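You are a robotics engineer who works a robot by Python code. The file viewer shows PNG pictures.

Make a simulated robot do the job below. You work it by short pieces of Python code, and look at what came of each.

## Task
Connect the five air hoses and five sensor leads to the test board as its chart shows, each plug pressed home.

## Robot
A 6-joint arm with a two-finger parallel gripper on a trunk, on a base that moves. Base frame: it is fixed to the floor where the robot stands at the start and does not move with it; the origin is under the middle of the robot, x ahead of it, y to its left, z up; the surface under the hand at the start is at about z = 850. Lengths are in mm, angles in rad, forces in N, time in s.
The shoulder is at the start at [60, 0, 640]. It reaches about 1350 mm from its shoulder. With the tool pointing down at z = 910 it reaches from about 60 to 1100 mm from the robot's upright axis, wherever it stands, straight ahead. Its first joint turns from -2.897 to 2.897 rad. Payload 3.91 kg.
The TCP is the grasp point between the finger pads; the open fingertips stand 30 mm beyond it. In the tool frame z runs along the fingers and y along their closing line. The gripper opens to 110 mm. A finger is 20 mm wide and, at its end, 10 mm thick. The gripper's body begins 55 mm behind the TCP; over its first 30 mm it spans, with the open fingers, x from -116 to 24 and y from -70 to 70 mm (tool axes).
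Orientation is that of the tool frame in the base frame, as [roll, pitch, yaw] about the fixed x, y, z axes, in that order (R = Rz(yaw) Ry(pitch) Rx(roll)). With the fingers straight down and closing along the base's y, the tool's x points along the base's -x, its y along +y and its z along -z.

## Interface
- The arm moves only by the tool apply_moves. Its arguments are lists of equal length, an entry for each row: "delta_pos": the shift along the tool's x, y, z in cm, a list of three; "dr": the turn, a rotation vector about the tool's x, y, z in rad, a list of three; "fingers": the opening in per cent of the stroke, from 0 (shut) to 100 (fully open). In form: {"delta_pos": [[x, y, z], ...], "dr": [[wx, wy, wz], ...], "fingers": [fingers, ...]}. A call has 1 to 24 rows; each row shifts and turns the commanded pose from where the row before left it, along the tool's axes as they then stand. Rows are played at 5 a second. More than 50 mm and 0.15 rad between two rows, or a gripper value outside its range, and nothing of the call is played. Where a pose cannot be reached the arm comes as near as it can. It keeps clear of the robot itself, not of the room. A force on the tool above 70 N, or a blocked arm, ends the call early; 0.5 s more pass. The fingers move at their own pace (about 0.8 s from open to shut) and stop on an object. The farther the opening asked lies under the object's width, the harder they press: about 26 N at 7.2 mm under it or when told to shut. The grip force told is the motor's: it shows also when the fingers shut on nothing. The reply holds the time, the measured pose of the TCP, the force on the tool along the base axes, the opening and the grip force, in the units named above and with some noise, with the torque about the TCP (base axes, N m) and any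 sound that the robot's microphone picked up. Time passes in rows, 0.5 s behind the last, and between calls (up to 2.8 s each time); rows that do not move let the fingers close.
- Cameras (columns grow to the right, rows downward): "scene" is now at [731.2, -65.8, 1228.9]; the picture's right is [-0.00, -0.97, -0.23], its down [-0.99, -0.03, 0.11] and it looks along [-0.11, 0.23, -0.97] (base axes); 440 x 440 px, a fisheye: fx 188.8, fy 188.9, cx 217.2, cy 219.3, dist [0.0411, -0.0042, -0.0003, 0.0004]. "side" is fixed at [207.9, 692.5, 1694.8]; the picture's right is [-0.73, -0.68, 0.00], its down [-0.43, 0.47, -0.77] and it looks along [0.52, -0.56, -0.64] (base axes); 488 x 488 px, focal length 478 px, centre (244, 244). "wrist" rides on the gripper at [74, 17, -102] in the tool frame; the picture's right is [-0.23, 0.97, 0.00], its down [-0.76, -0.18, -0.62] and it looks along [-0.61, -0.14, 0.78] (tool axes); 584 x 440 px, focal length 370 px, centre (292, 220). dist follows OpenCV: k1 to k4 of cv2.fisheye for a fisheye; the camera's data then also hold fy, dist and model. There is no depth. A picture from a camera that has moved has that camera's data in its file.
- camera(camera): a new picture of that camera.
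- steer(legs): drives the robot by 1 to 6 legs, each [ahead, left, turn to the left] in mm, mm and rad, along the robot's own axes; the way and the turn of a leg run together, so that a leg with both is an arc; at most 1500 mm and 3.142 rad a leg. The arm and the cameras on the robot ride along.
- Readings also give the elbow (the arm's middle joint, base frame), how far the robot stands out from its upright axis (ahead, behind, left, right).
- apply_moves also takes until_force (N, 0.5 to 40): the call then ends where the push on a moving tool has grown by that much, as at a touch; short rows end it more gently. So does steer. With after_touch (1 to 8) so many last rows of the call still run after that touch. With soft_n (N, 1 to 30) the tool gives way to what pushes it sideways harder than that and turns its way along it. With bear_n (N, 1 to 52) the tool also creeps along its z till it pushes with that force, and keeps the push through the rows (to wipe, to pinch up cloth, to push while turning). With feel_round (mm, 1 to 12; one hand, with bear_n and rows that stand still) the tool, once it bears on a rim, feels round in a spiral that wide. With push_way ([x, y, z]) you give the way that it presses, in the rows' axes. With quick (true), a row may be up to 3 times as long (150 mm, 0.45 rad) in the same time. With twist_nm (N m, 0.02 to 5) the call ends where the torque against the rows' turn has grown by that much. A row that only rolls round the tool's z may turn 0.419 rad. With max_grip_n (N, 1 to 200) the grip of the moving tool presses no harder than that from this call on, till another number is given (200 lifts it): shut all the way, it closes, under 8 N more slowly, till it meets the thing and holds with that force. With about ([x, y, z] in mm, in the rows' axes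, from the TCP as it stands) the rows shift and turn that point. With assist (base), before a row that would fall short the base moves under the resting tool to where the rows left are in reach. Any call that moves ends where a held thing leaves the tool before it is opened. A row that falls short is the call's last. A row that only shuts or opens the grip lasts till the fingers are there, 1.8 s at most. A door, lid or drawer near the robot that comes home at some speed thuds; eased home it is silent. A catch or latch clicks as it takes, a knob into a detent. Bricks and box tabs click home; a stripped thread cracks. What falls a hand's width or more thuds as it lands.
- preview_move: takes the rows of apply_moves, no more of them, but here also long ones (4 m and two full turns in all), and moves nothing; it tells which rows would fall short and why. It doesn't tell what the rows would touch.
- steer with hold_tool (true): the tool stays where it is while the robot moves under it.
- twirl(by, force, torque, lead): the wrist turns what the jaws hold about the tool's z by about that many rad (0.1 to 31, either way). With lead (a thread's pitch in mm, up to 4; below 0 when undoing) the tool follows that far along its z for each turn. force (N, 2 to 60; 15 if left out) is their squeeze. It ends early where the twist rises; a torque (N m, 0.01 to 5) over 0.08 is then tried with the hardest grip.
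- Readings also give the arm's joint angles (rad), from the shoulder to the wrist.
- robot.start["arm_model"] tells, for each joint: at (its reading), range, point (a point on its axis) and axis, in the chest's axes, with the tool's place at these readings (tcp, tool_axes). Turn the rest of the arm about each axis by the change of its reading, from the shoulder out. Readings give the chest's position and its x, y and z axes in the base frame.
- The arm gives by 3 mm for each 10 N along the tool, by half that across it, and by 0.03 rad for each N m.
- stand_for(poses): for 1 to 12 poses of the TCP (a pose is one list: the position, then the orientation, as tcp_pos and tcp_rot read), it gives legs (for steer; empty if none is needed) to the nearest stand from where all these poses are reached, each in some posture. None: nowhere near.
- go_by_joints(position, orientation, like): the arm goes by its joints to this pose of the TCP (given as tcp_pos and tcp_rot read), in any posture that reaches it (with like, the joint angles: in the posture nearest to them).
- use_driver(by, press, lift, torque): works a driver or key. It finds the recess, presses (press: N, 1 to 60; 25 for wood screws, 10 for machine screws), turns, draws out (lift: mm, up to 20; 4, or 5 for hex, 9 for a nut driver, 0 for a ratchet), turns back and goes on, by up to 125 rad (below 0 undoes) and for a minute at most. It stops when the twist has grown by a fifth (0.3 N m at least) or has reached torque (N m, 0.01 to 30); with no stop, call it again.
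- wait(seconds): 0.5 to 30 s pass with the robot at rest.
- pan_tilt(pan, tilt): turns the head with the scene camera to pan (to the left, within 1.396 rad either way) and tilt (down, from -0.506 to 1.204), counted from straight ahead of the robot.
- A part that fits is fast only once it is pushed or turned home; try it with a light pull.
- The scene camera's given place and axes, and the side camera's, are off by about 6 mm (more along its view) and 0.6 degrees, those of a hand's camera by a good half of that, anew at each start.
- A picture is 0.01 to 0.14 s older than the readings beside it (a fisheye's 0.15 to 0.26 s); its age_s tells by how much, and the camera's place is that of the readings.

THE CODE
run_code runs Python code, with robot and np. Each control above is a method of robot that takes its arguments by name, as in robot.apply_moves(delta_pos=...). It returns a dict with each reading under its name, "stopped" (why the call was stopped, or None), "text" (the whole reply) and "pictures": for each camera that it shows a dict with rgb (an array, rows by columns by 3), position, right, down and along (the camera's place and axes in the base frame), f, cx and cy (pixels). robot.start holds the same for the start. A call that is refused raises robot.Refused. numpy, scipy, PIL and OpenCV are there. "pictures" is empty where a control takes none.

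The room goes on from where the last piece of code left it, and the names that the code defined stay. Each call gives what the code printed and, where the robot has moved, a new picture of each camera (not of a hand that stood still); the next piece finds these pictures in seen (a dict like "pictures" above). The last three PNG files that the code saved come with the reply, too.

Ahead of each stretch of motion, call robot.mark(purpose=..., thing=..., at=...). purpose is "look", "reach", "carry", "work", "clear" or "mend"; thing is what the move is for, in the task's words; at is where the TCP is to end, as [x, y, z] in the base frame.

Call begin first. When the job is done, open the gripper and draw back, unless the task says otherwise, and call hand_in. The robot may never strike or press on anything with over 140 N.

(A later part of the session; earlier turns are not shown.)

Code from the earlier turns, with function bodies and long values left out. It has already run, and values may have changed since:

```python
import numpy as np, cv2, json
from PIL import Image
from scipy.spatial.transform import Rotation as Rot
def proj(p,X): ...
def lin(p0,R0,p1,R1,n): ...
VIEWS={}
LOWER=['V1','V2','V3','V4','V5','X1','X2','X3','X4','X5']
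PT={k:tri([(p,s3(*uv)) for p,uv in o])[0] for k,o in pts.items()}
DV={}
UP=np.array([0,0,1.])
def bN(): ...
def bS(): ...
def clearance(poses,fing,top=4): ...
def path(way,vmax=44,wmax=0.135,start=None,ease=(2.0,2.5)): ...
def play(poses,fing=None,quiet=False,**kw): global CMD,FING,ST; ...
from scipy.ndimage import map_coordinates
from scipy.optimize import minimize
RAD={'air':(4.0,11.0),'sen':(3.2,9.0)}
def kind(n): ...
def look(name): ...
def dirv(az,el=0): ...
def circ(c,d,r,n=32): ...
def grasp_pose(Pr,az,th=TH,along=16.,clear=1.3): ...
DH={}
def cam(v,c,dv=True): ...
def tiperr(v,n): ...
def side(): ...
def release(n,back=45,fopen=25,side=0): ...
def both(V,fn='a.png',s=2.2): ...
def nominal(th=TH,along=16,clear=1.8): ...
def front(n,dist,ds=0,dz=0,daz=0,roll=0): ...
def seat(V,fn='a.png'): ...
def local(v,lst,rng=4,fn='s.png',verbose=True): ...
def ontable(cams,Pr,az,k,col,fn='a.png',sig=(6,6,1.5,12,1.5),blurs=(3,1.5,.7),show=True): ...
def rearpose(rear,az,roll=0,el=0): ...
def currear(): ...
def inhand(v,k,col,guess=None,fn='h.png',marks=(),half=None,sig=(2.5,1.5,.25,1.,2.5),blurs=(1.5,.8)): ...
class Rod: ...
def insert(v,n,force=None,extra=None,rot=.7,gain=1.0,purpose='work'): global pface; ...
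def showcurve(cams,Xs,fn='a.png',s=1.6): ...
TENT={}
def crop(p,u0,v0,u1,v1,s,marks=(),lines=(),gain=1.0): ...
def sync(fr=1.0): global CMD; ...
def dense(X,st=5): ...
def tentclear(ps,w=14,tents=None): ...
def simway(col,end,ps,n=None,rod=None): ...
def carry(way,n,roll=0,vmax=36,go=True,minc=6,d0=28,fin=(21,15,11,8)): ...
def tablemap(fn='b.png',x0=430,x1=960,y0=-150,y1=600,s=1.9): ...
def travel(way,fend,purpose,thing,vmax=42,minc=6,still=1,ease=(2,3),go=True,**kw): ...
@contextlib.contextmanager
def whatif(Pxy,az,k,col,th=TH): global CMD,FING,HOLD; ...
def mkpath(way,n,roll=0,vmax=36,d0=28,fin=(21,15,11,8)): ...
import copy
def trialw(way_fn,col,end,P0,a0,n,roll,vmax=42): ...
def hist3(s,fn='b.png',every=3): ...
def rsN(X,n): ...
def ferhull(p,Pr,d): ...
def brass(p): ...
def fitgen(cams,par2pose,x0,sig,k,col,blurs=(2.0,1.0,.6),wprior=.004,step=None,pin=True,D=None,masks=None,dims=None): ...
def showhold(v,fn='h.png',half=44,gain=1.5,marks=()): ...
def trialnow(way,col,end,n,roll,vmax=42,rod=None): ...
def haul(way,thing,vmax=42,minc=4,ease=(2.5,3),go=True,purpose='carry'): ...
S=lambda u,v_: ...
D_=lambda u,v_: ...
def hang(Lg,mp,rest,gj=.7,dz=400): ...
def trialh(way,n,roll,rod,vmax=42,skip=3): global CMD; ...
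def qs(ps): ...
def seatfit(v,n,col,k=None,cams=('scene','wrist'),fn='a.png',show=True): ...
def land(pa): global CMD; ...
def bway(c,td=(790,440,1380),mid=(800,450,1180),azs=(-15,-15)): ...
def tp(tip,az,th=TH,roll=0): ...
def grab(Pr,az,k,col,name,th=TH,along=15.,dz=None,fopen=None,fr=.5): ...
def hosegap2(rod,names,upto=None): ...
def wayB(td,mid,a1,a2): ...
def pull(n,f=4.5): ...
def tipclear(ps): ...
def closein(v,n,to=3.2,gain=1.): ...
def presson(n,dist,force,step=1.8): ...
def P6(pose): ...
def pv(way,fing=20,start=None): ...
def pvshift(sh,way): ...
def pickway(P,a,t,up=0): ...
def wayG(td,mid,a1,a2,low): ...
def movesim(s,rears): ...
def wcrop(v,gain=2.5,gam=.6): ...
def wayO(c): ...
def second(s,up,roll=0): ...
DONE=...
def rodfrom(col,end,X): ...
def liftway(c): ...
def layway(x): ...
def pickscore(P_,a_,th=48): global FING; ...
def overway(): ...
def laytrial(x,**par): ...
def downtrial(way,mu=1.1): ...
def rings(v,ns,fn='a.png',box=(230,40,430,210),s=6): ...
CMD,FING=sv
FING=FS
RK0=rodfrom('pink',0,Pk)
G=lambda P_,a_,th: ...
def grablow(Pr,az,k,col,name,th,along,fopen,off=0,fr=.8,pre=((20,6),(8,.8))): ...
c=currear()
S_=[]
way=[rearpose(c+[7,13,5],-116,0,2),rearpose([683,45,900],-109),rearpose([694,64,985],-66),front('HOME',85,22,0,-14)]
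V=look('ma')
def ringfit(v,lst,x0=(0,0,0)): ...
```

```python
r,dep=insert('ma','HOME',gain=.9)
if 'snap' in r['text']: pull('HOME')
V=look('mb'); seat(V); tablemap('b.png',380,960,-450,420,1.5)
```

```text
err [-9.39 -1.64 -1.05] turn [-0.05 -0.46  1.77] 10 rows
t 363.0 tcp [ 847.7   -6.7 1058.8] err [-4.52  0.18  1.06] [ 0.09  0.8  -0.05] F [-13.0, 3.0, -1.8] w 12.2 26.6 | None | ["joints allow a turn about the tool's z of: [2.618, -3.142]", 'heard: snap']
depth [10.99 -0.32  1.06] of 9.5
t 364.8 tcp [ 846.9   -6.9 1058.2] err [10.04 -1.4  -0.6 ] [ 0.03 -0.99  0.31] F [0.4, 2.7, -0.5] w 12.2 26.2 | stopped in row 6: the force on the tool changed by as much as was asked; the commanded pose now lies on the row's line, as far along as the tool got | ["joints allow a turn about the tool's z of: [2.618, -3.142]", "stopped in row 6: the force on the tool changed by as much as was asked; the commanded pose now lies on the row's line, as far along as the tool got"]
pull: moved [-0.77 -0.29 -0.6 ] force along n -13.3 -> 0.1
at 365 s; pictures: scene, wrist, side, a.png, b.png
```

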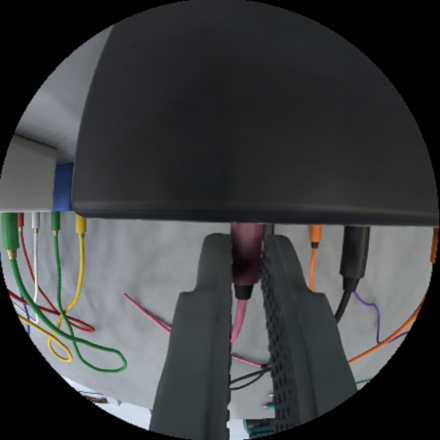

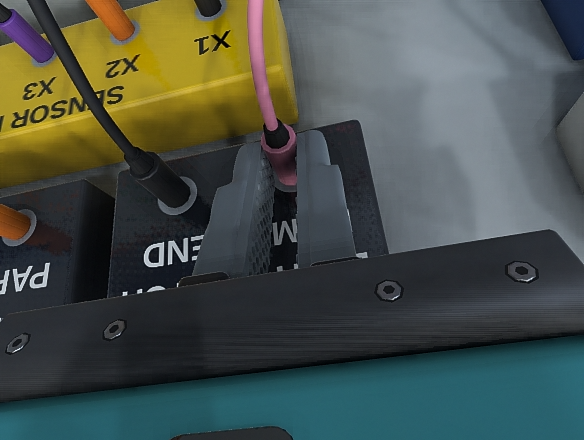

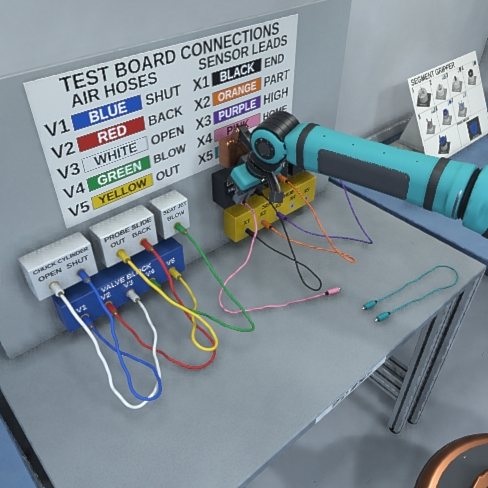

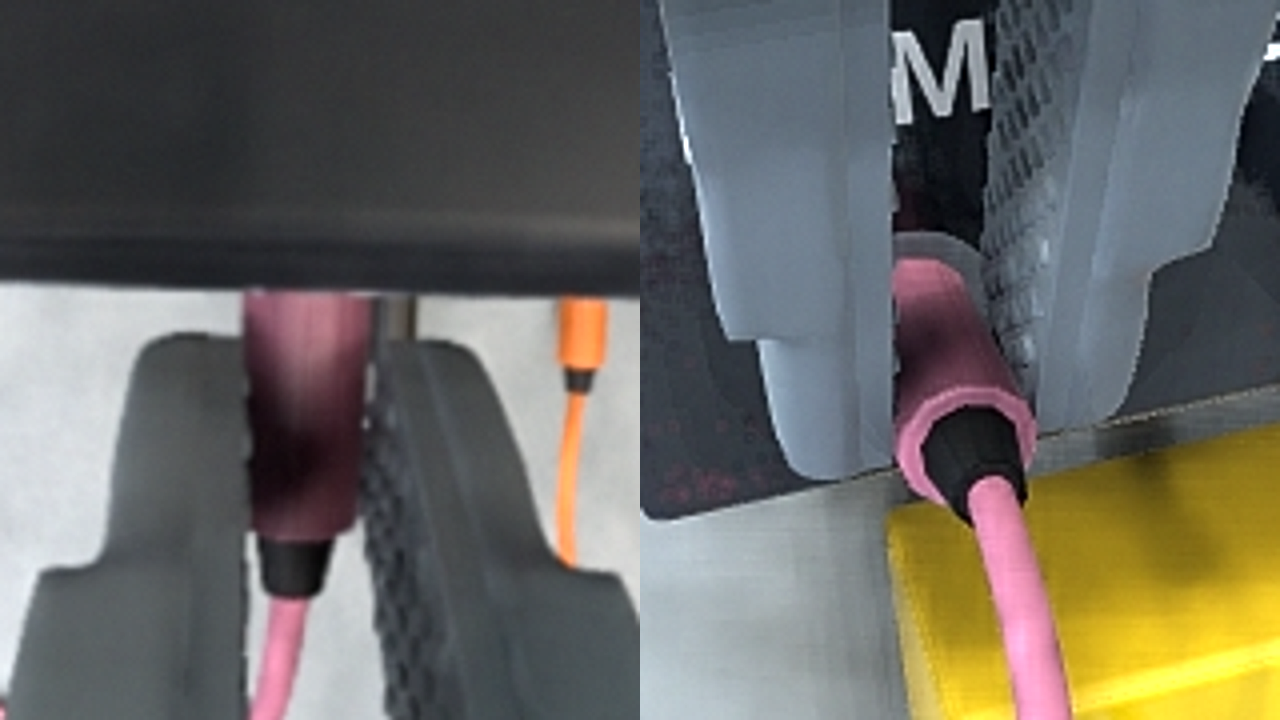

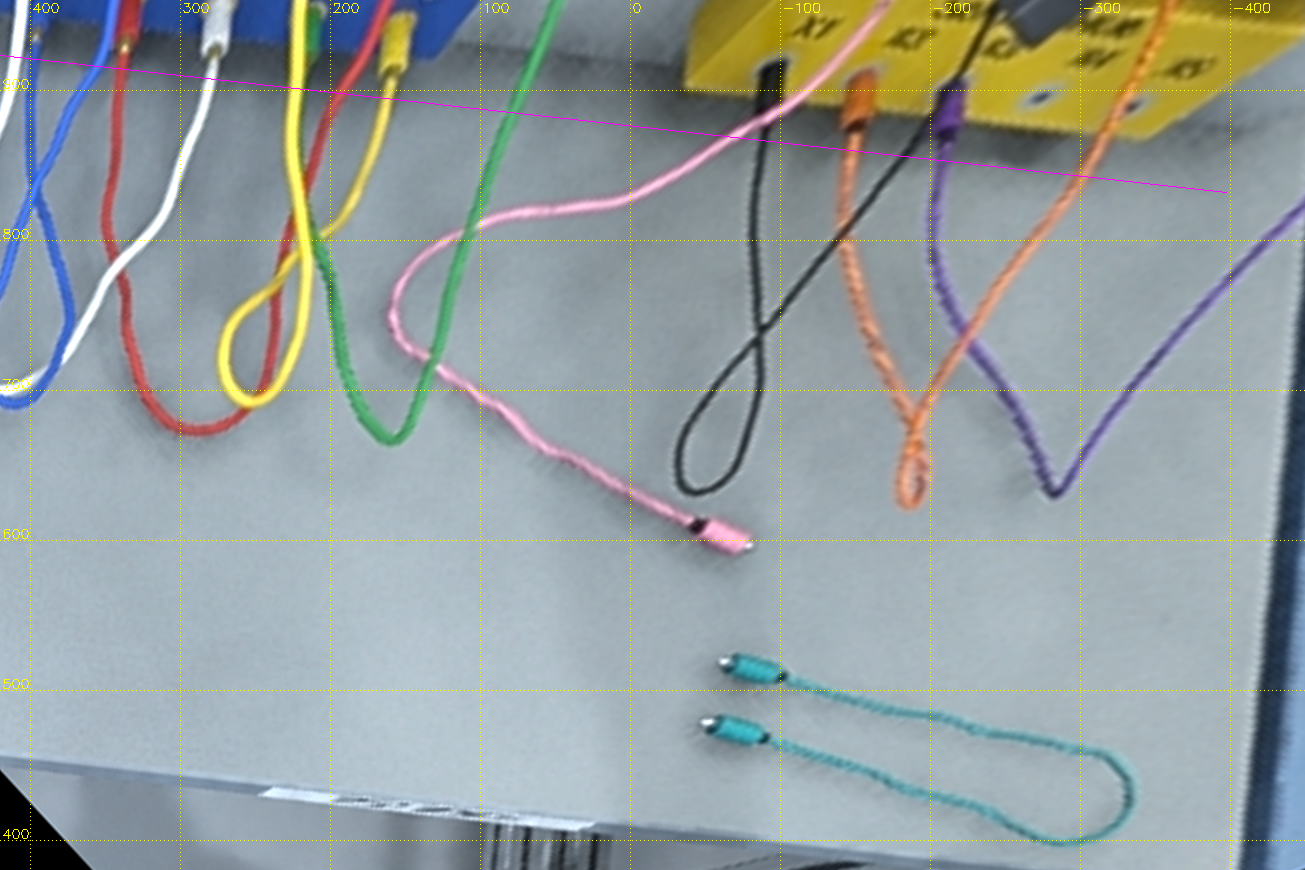

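```python
if 'HOME' not in DONE: DONE.append('HOME')
Pq=np.array([609,-44,857.]); aq=-114; d=dirv(aq); lat=np.array([-d[1],d[0],0])
pg,Rg=grasp_pose(Pq,aq,47,14)
FS=FING; FING=22
for u,b,l in ((90,50,-60),(50,45,-55),(25,35,-40),(16,25,-22),(12,6,-3),(0,0,0)): print(u,b,l,end=' '); tentclear([(pg+u*UP-b*d+l*lat,Rg)],24); print()
FING=FS
# pink as it lies now, seen from the free end
cs=[cam('mb','scene'),side()]
RH=copy.deepcopy(S_[0]); X=RH.X(); e0=X[-2]+9*RH.R[-1][:,0]; Re=RH.R[-1].copy()
for a in np.r_[np.linspace(0,1,8),np.ones(5)]: RH.step(RH.p0,RH.R[0].copy(),endpose=(e0+(np.array([609,-44,855.])-e0)*a,Re[:,0],Re))
showcurve(cs,[RH.X()],'a.png',s=2)
def simsecond(rod,ps,n):
    s=copy.deepcopy(rod); p,R=CMD; Rrel=R.T@s.R[-1]; ps=list(ps)+[(ps[-1][0]+17.5*bN(),ps[-1][1])]; s.hist=[]
    for p1,R1 in ps:
        m=int(max(np.linalg.norm(p1-p)/12,np.degrees(Rot.from_matrix(R.T@R1).magnitude())/4))+1
        for a,b in lin(p,R,p1,R1,m): Re=b@Rrel; s.step(s.p0,s.R[0].copy(),endpose=(a+b@HOLD['r'],Re[:,0],Re))
        p,R=p1,R1; s.hist.append(s.X()[:-1])
    return s
def crossing(X,T):
    "height of X over T where they cross in plan"
    X=dense(X); T=dense(T); D2=np.linalg.norm(X[:,None,:2]-T[None,:,:2],axis=2); out=[]
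    for j in range(len(T)):
        i=D2[:,j].argmin()
        if D2[i,j]<4 and (not out or j-out[-1][0]>8): out.append((j,round(T[j,0]),round(T[j,2]),round(X[i,2]-T[j,2])))
    return [o[1:] for o in out]
with whatif(Pq,aq,'sen','pink',47):
    c=currear(); way=[rearpose(c+[-8,14,6],-114),rearpose([572,8,895],-108),rearpose([600,25,1005],-92),rearpose([685,-55,1075],-62),rearpose([705,-195,1055],-20,5),rearpose([735,-206,975],-8,8),front('X4',52,0,6,0,8)]
    ps=mkpath(way,'X4',8,vmax=42); print(len(ps),clearance(ps,12,3)); tentclear(ps); s=simsecond(RH,ps,'X4')
for i,X in enumerate(s.hist[::2]): print(2*i,X[-1].round(0),'black',crossing(X,TENT['black'][12:]),'orange',crossing(X,TENT['orange'][12:]))
print(s.hist[-1][::2].round(0).tolist())
```

```text
90 50 -60 black 40f

50 45 -55 black 28b
green 21c

25 35 -40 black 0b
green 15c

16 25 -22 black -5b
green 29c

12 6 -3 black -15b

0 0 0 black -10b

24 [(('fing', 'table'), (7.0, 0)), (('fing', 'hub'), (22.7, 23)), (('head', 'upX'), (24.0, 23))]
black -9b -8b 33b 36f . . . . . . . . . . . . . . . . . . . .
green . 27c 32c . . . . . . . . . . . . . . . . . . . . .
orange . . . . . . . . . . . . . . . . . 30b 0b 0b 0b 0b 0b 0b
purple . . . . . . . . . . . . . . . . . . 5b -1b -2b -3b -3b -4b
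0 [605. -23. 862.] black [] orange []
2 [576.  21. 908.] black [] orange []
4 [594.  33. 987.] black [] orange []
6 [ 635.   14. 1044.] black [] orange []
8 [ 677.  -37. 1073.] black [(662, 956, 91)] orange []
10 [ 687.  -90. 1073.] black [(639, 940, -20)] orange []
12 [ 690. -149. 1067.] black [(646, 947, -77)] orange [(658, 941, 98)]
14 [ 697. -192. 1054.] black [(693, 965, -41)] orange [(640, 933, 21)]
16 [ 722. -204.  985.] black [(662, 956, -85)] orange [(644, 935, -24)]
18 [ 760. -202.  914.] black [(634, 933, -80)] orange [(662, 943, -61)]
20 [ 786. -205.  909.] black [(639, 940, -82)] orange [(687, 958, -79)]
22 [ 796. -206.  909.] black [(646, 947, -84)] orange [(695, 964, -84)]
24 [ 817. -208.  909.] black [(671, 959, -72)] orange [(707, 972, -92)]
[[848.0, -7.0, 1030.0], [818.0, -3.0, 1025.0], [779.0, -3.0, 1002.0], [746.0, -7.0, 971.0], [717.0, -8.0, 937.0], [687.0, 0.0, 904.0], [657.0, -8.0, 871.0], [647.0, -45.0, 852.0], [670.0, -82.0, 861.0], [699.0, -114.0, 876.0], [726.0, -149.0, 885.0], [758.0, -177.0, 899.0], [795.0, -200.0, 908.0]]
at 365 s; pictures: a.png
```

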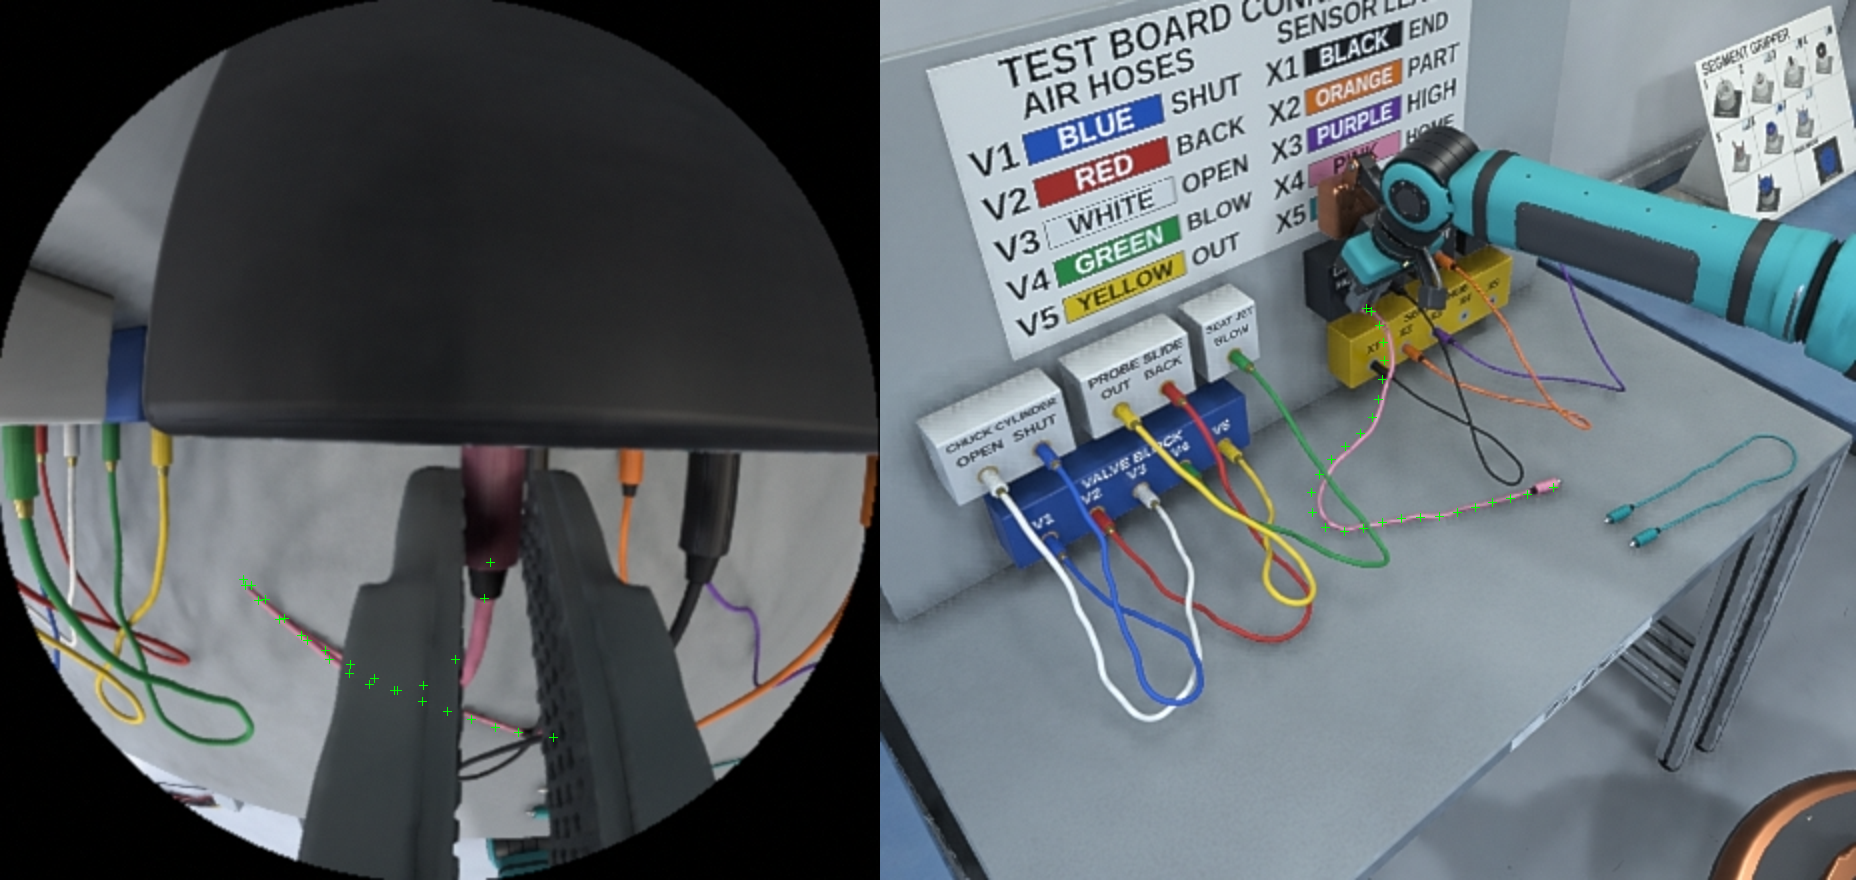

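```python
release('HOME',fopen=22)
at=lambda u,b,l:(pg+u*UP-b*d+l*lat,Rg)
way=[tp((715,25,1070),-40,36),tp((600,25,990),-98,45),at(48,40,-54),at(22,26,-26)]
travel(way,22,'reach','pink sensor lead plug',still=2)
V=look('k2pre'); both(V); cs=[cam('k2pre','scene'),cam('k2pre','wrist')]; Pr,az=ontable(cs,(609,-44),-114,'sen','pink','b.png')
```

```text
t 367.1 tcp [ 818.1   -4.  1097.6] err [-1.23 -0.08 -0.  ] [-0.14  0.54 -0.45] F [-0.5, 0.0, 0.5] w 24.5 0.0 | None | ["joints allow a turn about the tool's z of: [2.618, -3.142]"]
17 rows [(('fing', 'table'), (23.3, 16)), (('fing', 'HOME'), (38.3, 0)), (('fing', 'upX'), (46.6, 0))] every row is in reach
black . . . . . . . . . . . . . 33f 23b -2b -8b
green . . . . . . . . . . . . . . 23c 20c 27c
t 371.4 tcp [597.3   1.1 903.3] err [-1.75  3.52  2.23] [-0.16  0.44 -0.07] F [0.6, 0.5, -0.4] w 24.5 0.2 | None | ['mean force: [0.19, -0.41, 0.02]', "joints allow a turn about the tool's z of: [0.349, -5.236]"]
pink rear [607.9  -49.47 856.39] mid z 855.61 az,el [-112.24   -3.32] score 3.84
at 371 s; pictures: scene, wrist, side, a.png, b.png
```

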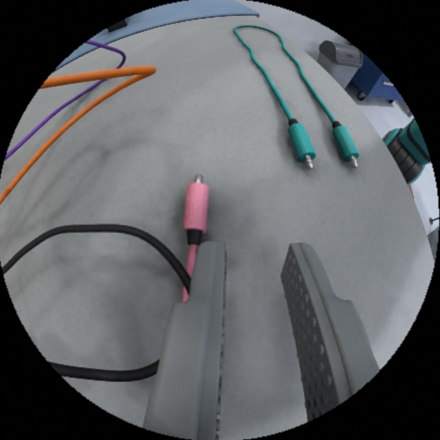

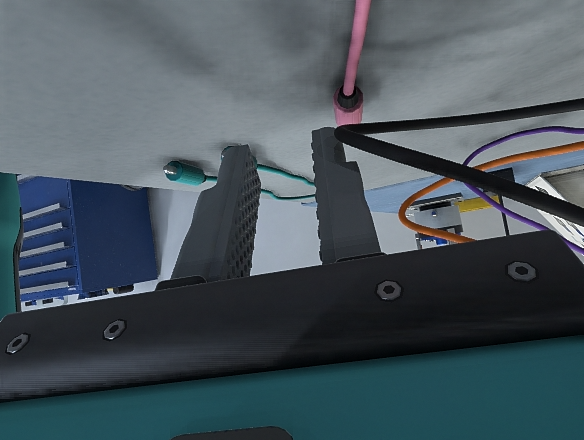

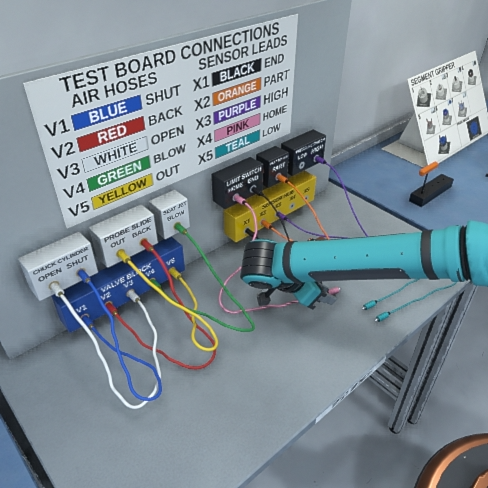

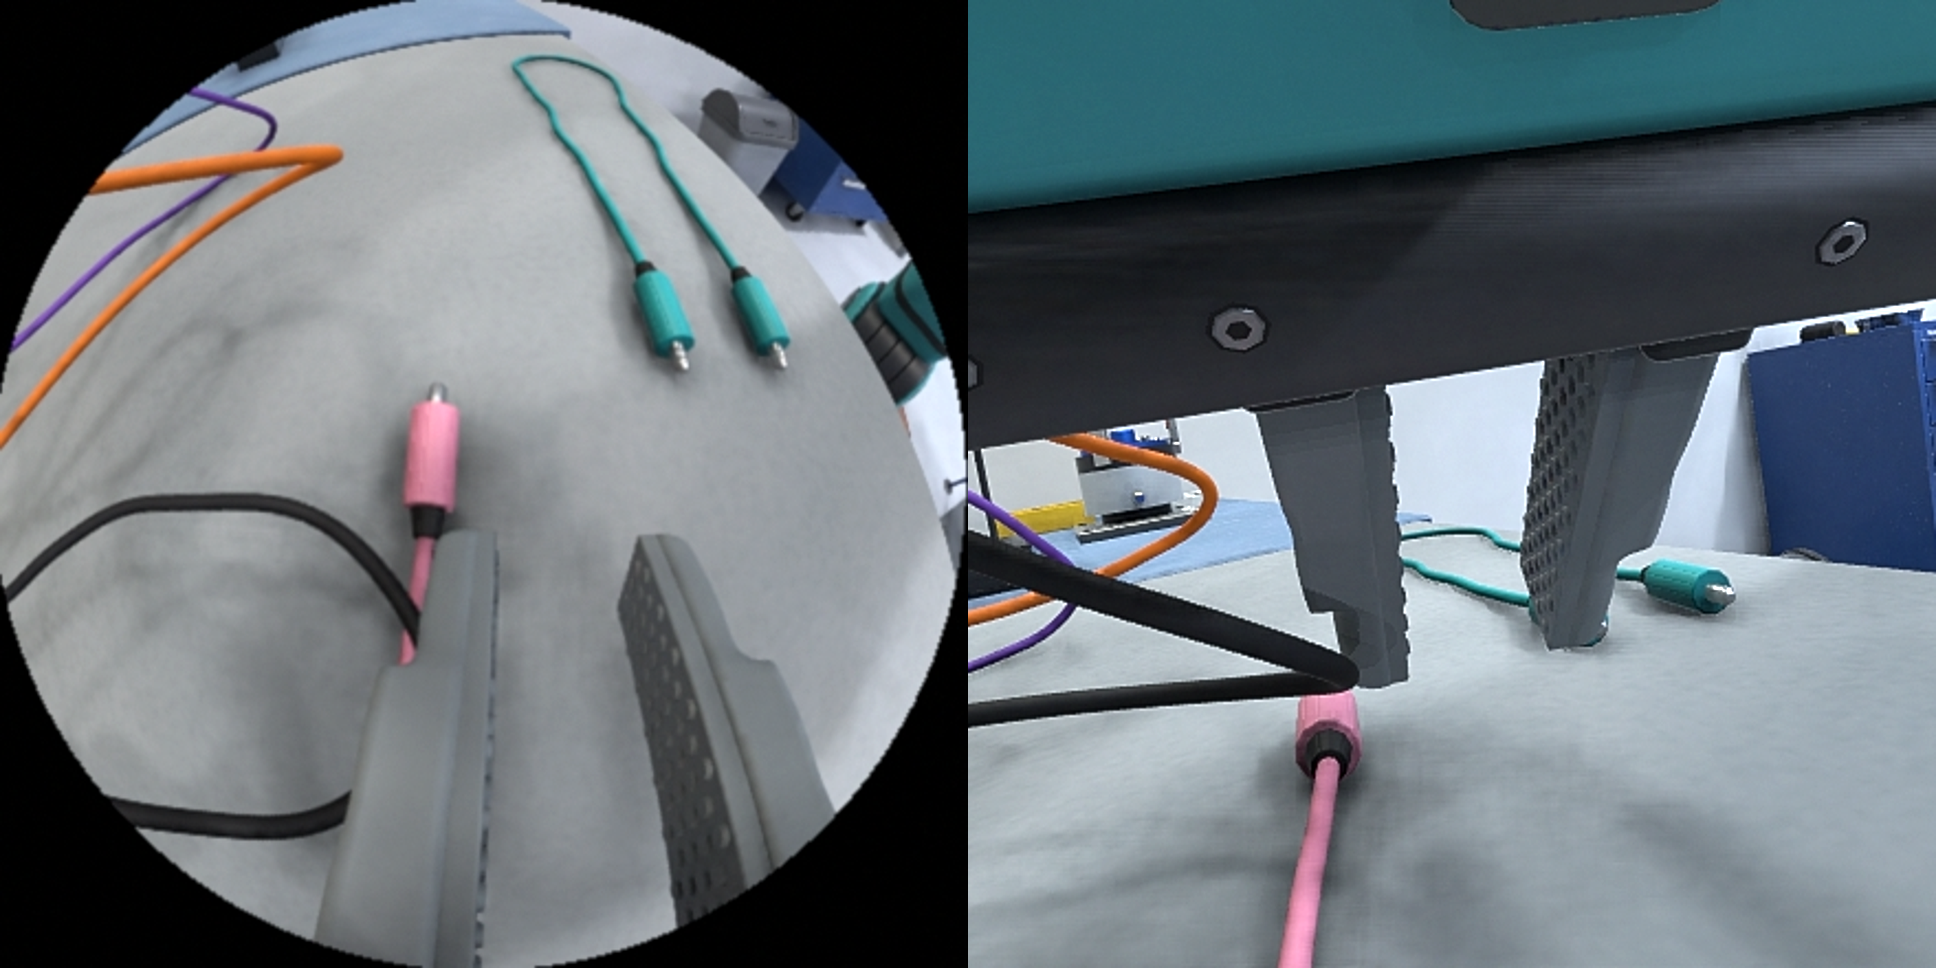

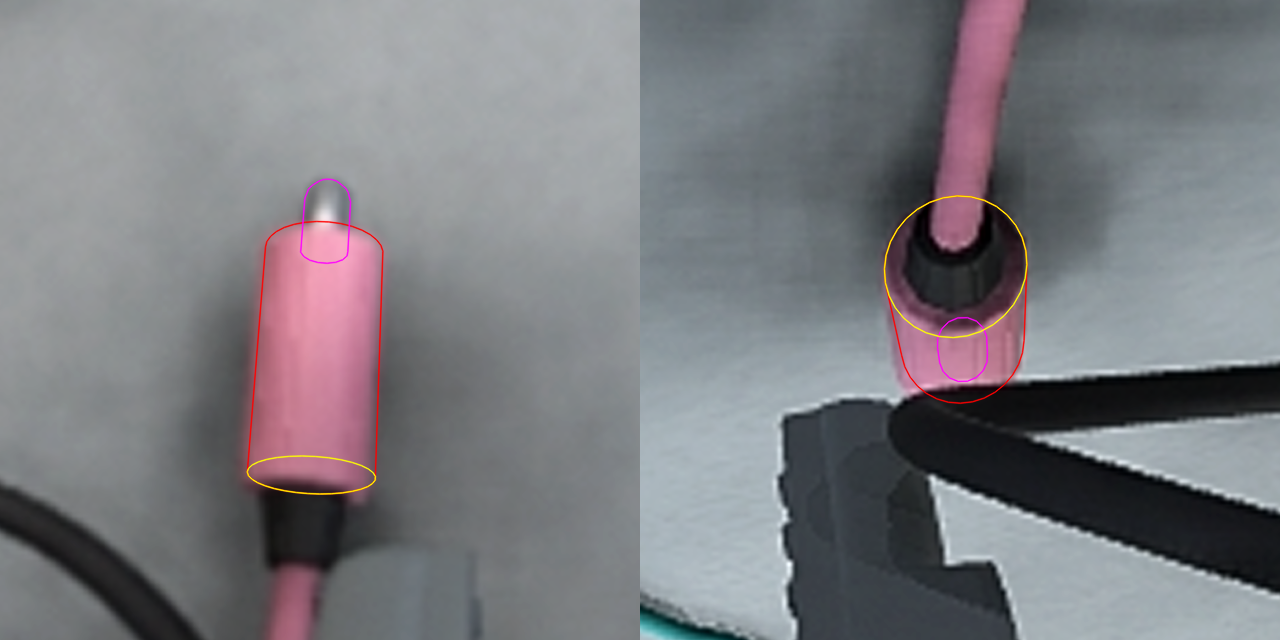

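```python
Pr=np.array([608.,-48.8,856.5]); az=-113
d=dirv(az); lat=np.array([-d[1],d[0],0]); pg,Rg=grasp_pose(Pr,az,47,13.6); sync(.8)
ps=path([(pg+16*UP-9*d-4*lat,Rg),(pg+7*UP-2*d,Rg),(pg,Rg)],vmax=14); print(len(ps),clearance(ps,FING,3))
robot.mark(purpose='reach',thing='pink sensor lead plug',at=pg.tolist())
r=play(ps+[ps[-1]]*4,[FING]*len(ps)+[0]*4); V=look('k2held'); print(inhand('k2held','sen','pink',guess=nominal(47,13.6))); sync(); both(V)
```

```text
6 [(('fing', 'table'), (1.3, 5)), (('wcam', 'table'), (26.2, 5)), (('body', 'table'), (49.0, 5))]
t 374.0 tcp [611.  -43.3 879.3] err [-0.26 -2.18  0.23] [-0.03  0.04 -0.22] F [-0.4, 0.2, 0.6] w 12.5 26.2 | None | ['mean force: [-0.07, 0.3, 0.29]', "joints allow a turn about the tool's z of: [0.524, -5.236]"]
change fwd,up,side,yaw,pitch [-2.18 -0.18 -0.18  1.05 -0.2 ] score 2.52
hold rear [12.5  -0.32 20.07] tilt 47.2 yaw 1.1
(array([608.26, -48.84, 856.48]), array([-112.2,   -0.2]))
at 374 s; pictures: scene, wrist, side, h.png, a.png
```

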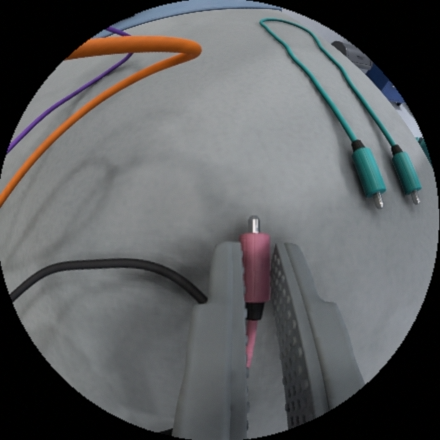

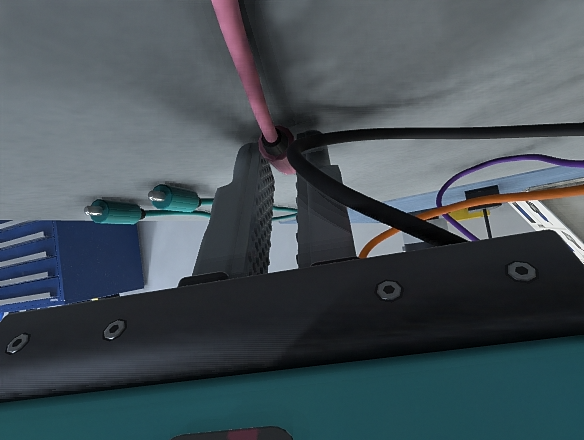

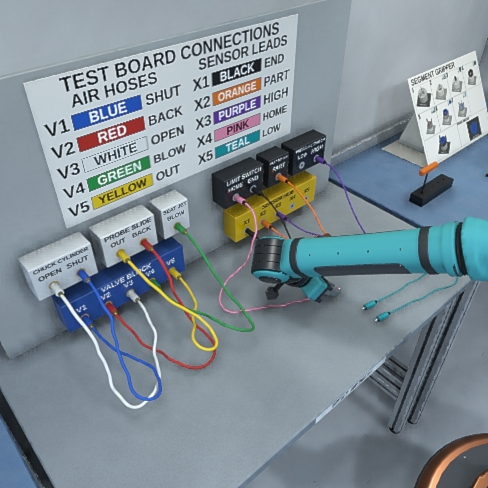

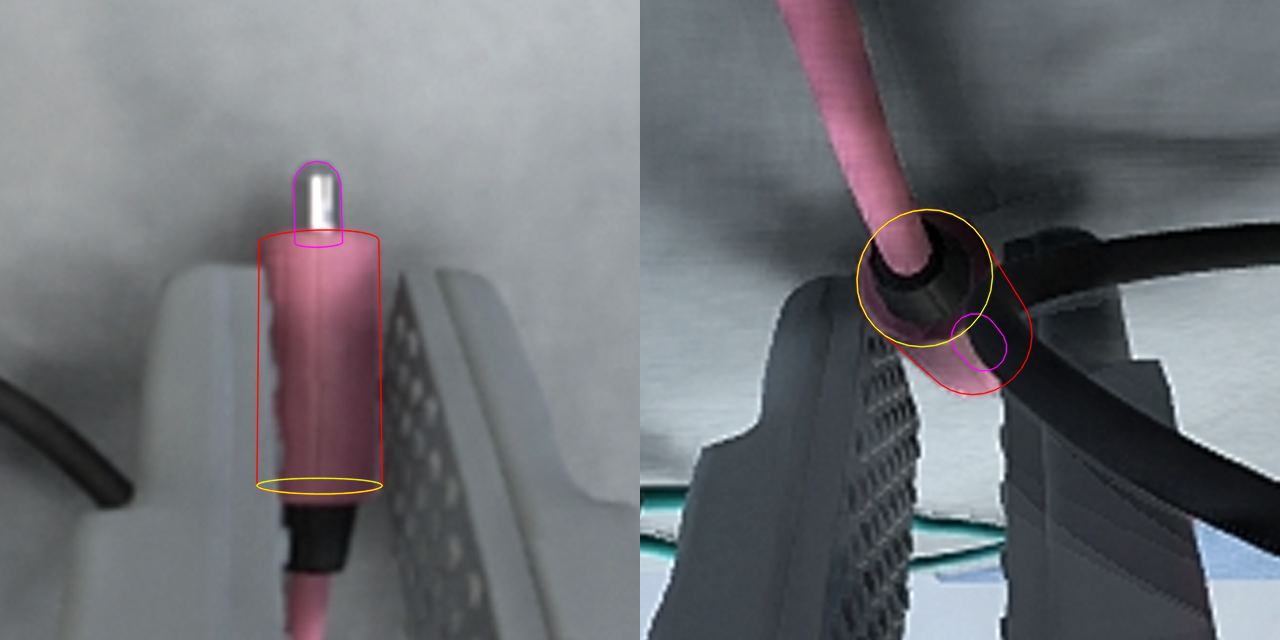

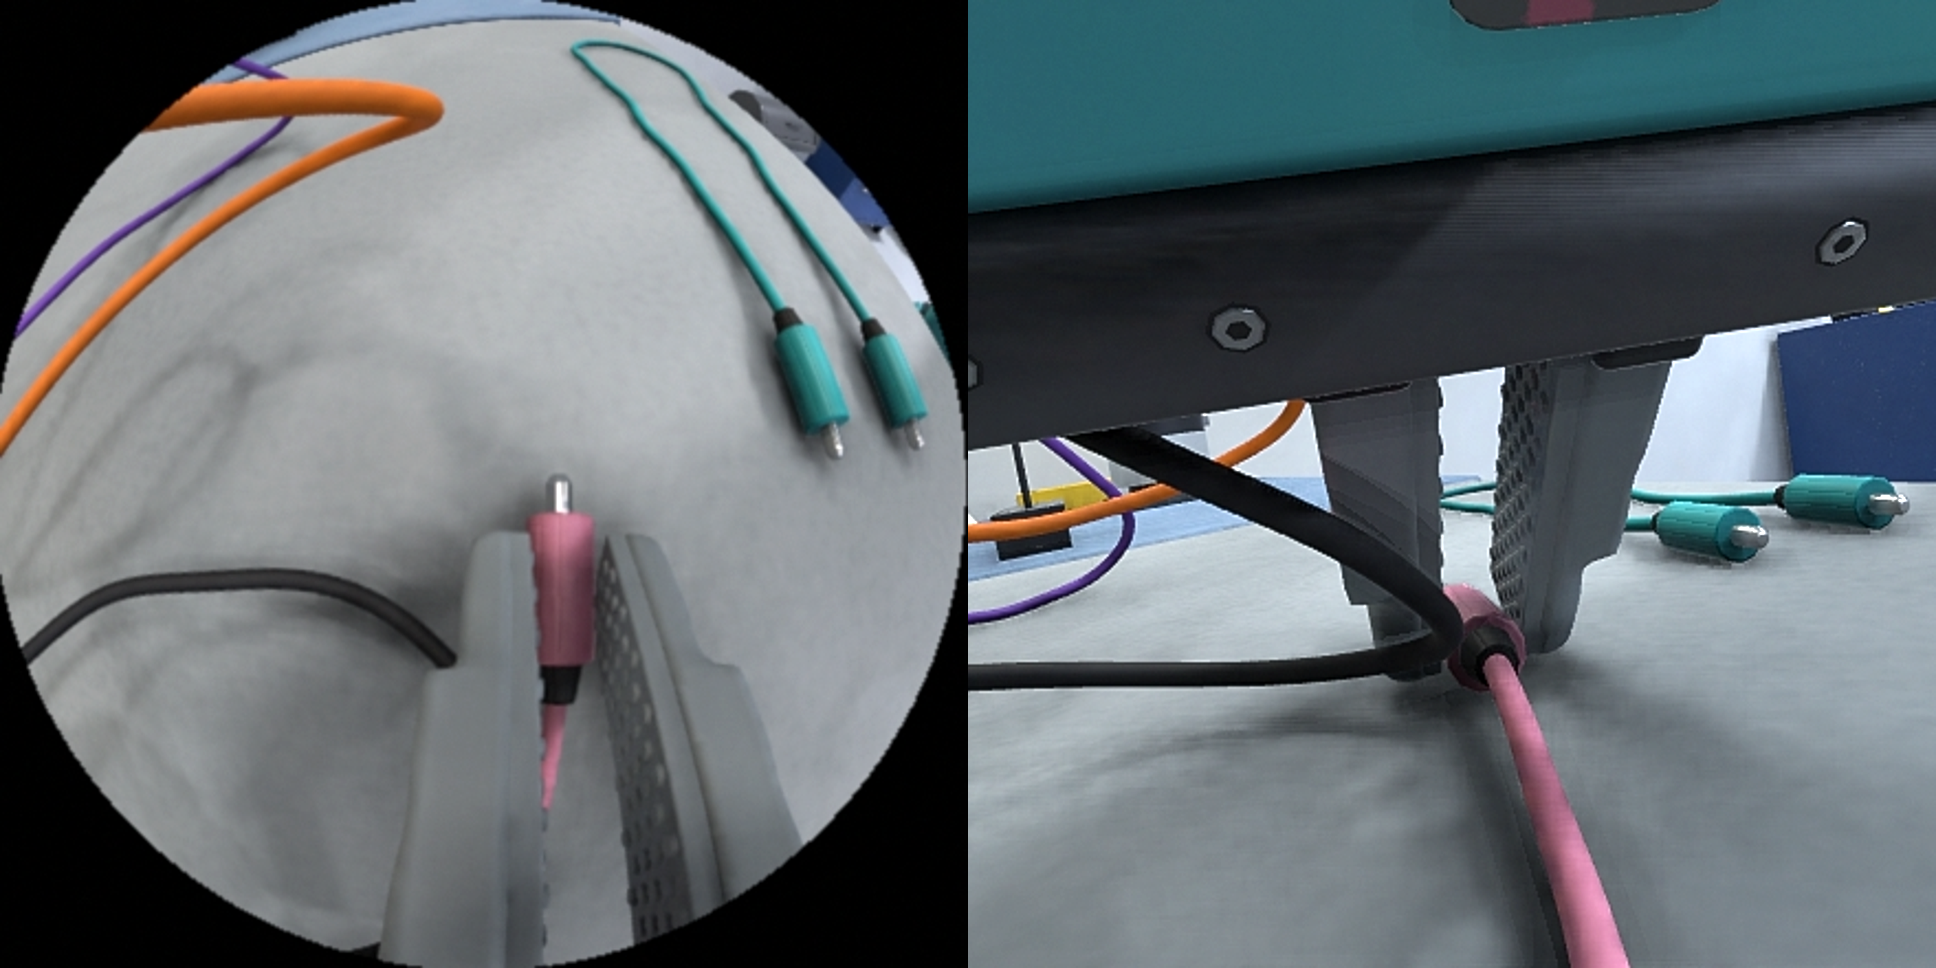

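```python
for ro in (5,8,12): print(ro,clearance([front('X4',-9.5,roll=ro)],12,5))
c=currear()
way=[rearpose(c+[-12,9,8],-112),rearpose([572,-2,900],-106),rearpose([598,24,1005],-92),rearpose([700,-35,1095],-62),rearpose([742,-190,1075],-20,5)]
ps=haul(way,'pink sensor lead to X4',go=False); s=simsecond(RH,ps,'X4')
for i,X in enumerate(s.hist[::2]): print(2*i,X[-1].round(0),'black',crossing(X,TENT['black'][12:]),'orange',crossing(X,TENT['orange'][12:]))
print(hosegap2(s,['green']))
```

```text
5 [(('fing', 'hub'), (4.2, 0)), (('head', 'upX'), (6.5, 0)), (('fing', 'X3'), (27.3, 0)), (('head', 'PART'), (27.4, 0)), (('body', 'PART'), (31.7, 0))]
8 [(('fing', 'hub'), (4.2, 0)), (('head', 'upX'), (6.5, 0)), (('fing', 'X3'), (28.1, 0)), (('head', 'HIGH'), (29.5, 0)), (('body', 'PART'), (29.6, 0))]
12 [(('fing', 'hub'), (4.2, 0)), (('head', 'upX'), (6.9, 0)), (('head', 'HIGH'), (19.5, 0)), (('body', 'PART'), (26.6, 0)), (('fing', 'X3'), (29.3, 0))]
16 rows [(('fing', 'table'), (9.2, 0)), (('wcam', 'table'), (33.6, 0)), (('body', 'table'), (56.7, 0))] every row is in reach
black -17b -8b 30b 36f . . . . . . . . . . . .
green . 39c 40c . . . . . . . . . . . . .
0 [601. -32. 864.] black [] orange []
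2 [576.  12. 913.] black [] orange []
4 [594.  32. 990.] black [] orange []
6 [ 639.   18. 1055.] black [] orange []
8 [ 690.  -19. 1092.] black [(681, 962, 122)] orange []
10 [ 713.  -64. 1094.] black [(654, 951, 11)] orange []
12 [ 728. -120. 1089.] black [(642, 944, -62)] orange []
14 [ 734. -175. 1077.] black [(701, 967, -28)] orange [(666, 946, 36)]
16 [ 751. -188. 1074.] black [(713, 970, -17)] orange [(671, 948, -4)]
{'green': '. . . . . . . . . . . . . . . . .'}
at 374 s; pictures: scene, wrist, side
```

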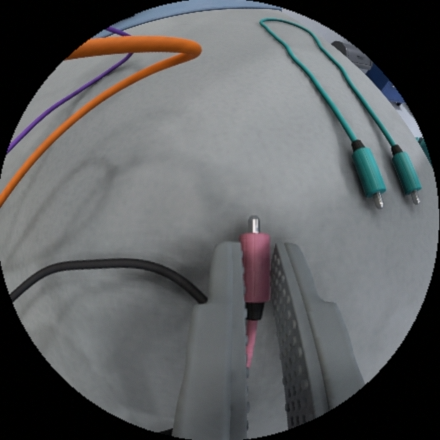

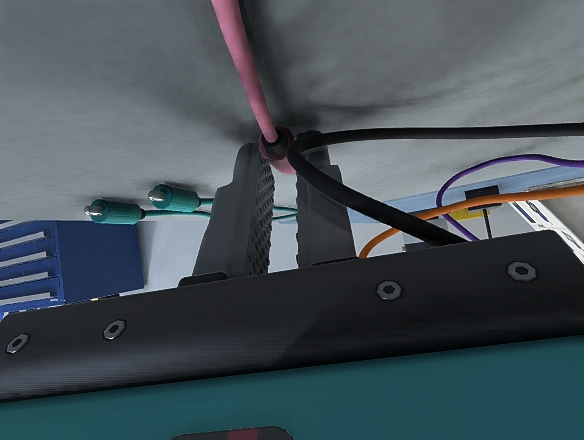

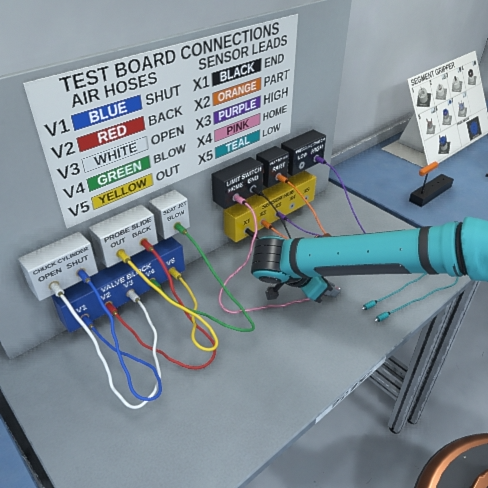

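```python
haul(way,'pink sensor lead to X4')
V=look('k2a'); Image.fromarray(crop(V['pics']['side'],190,110,420,340,4.4)).save('c.png'); both(V)
```

```text
16 rows [(('fing', 'table'), (9.2, 0)), (('wcam', 'table'), (33.6, 0)), (('body', 'table'), (56.7, 0))] every row is in reach
black -17b -8b 30b 36f . . . . . . . . . . . .
green . 39c 40c . . . . . . . . . . . . .
t 378.5 tcp [ 737.1 -188.4 1096.7] err [ 1.48  0.93 -1.06] [ 0.11 -0.11 -0.04] F [-0.3, -0.2, -0.3] w 12.6 26.1 | None | ["joints allow a turn about the tool's z of: [2.618, -3.316]"]
at 378 s; pictures: scene, wrist, side, c.png, a.png
```

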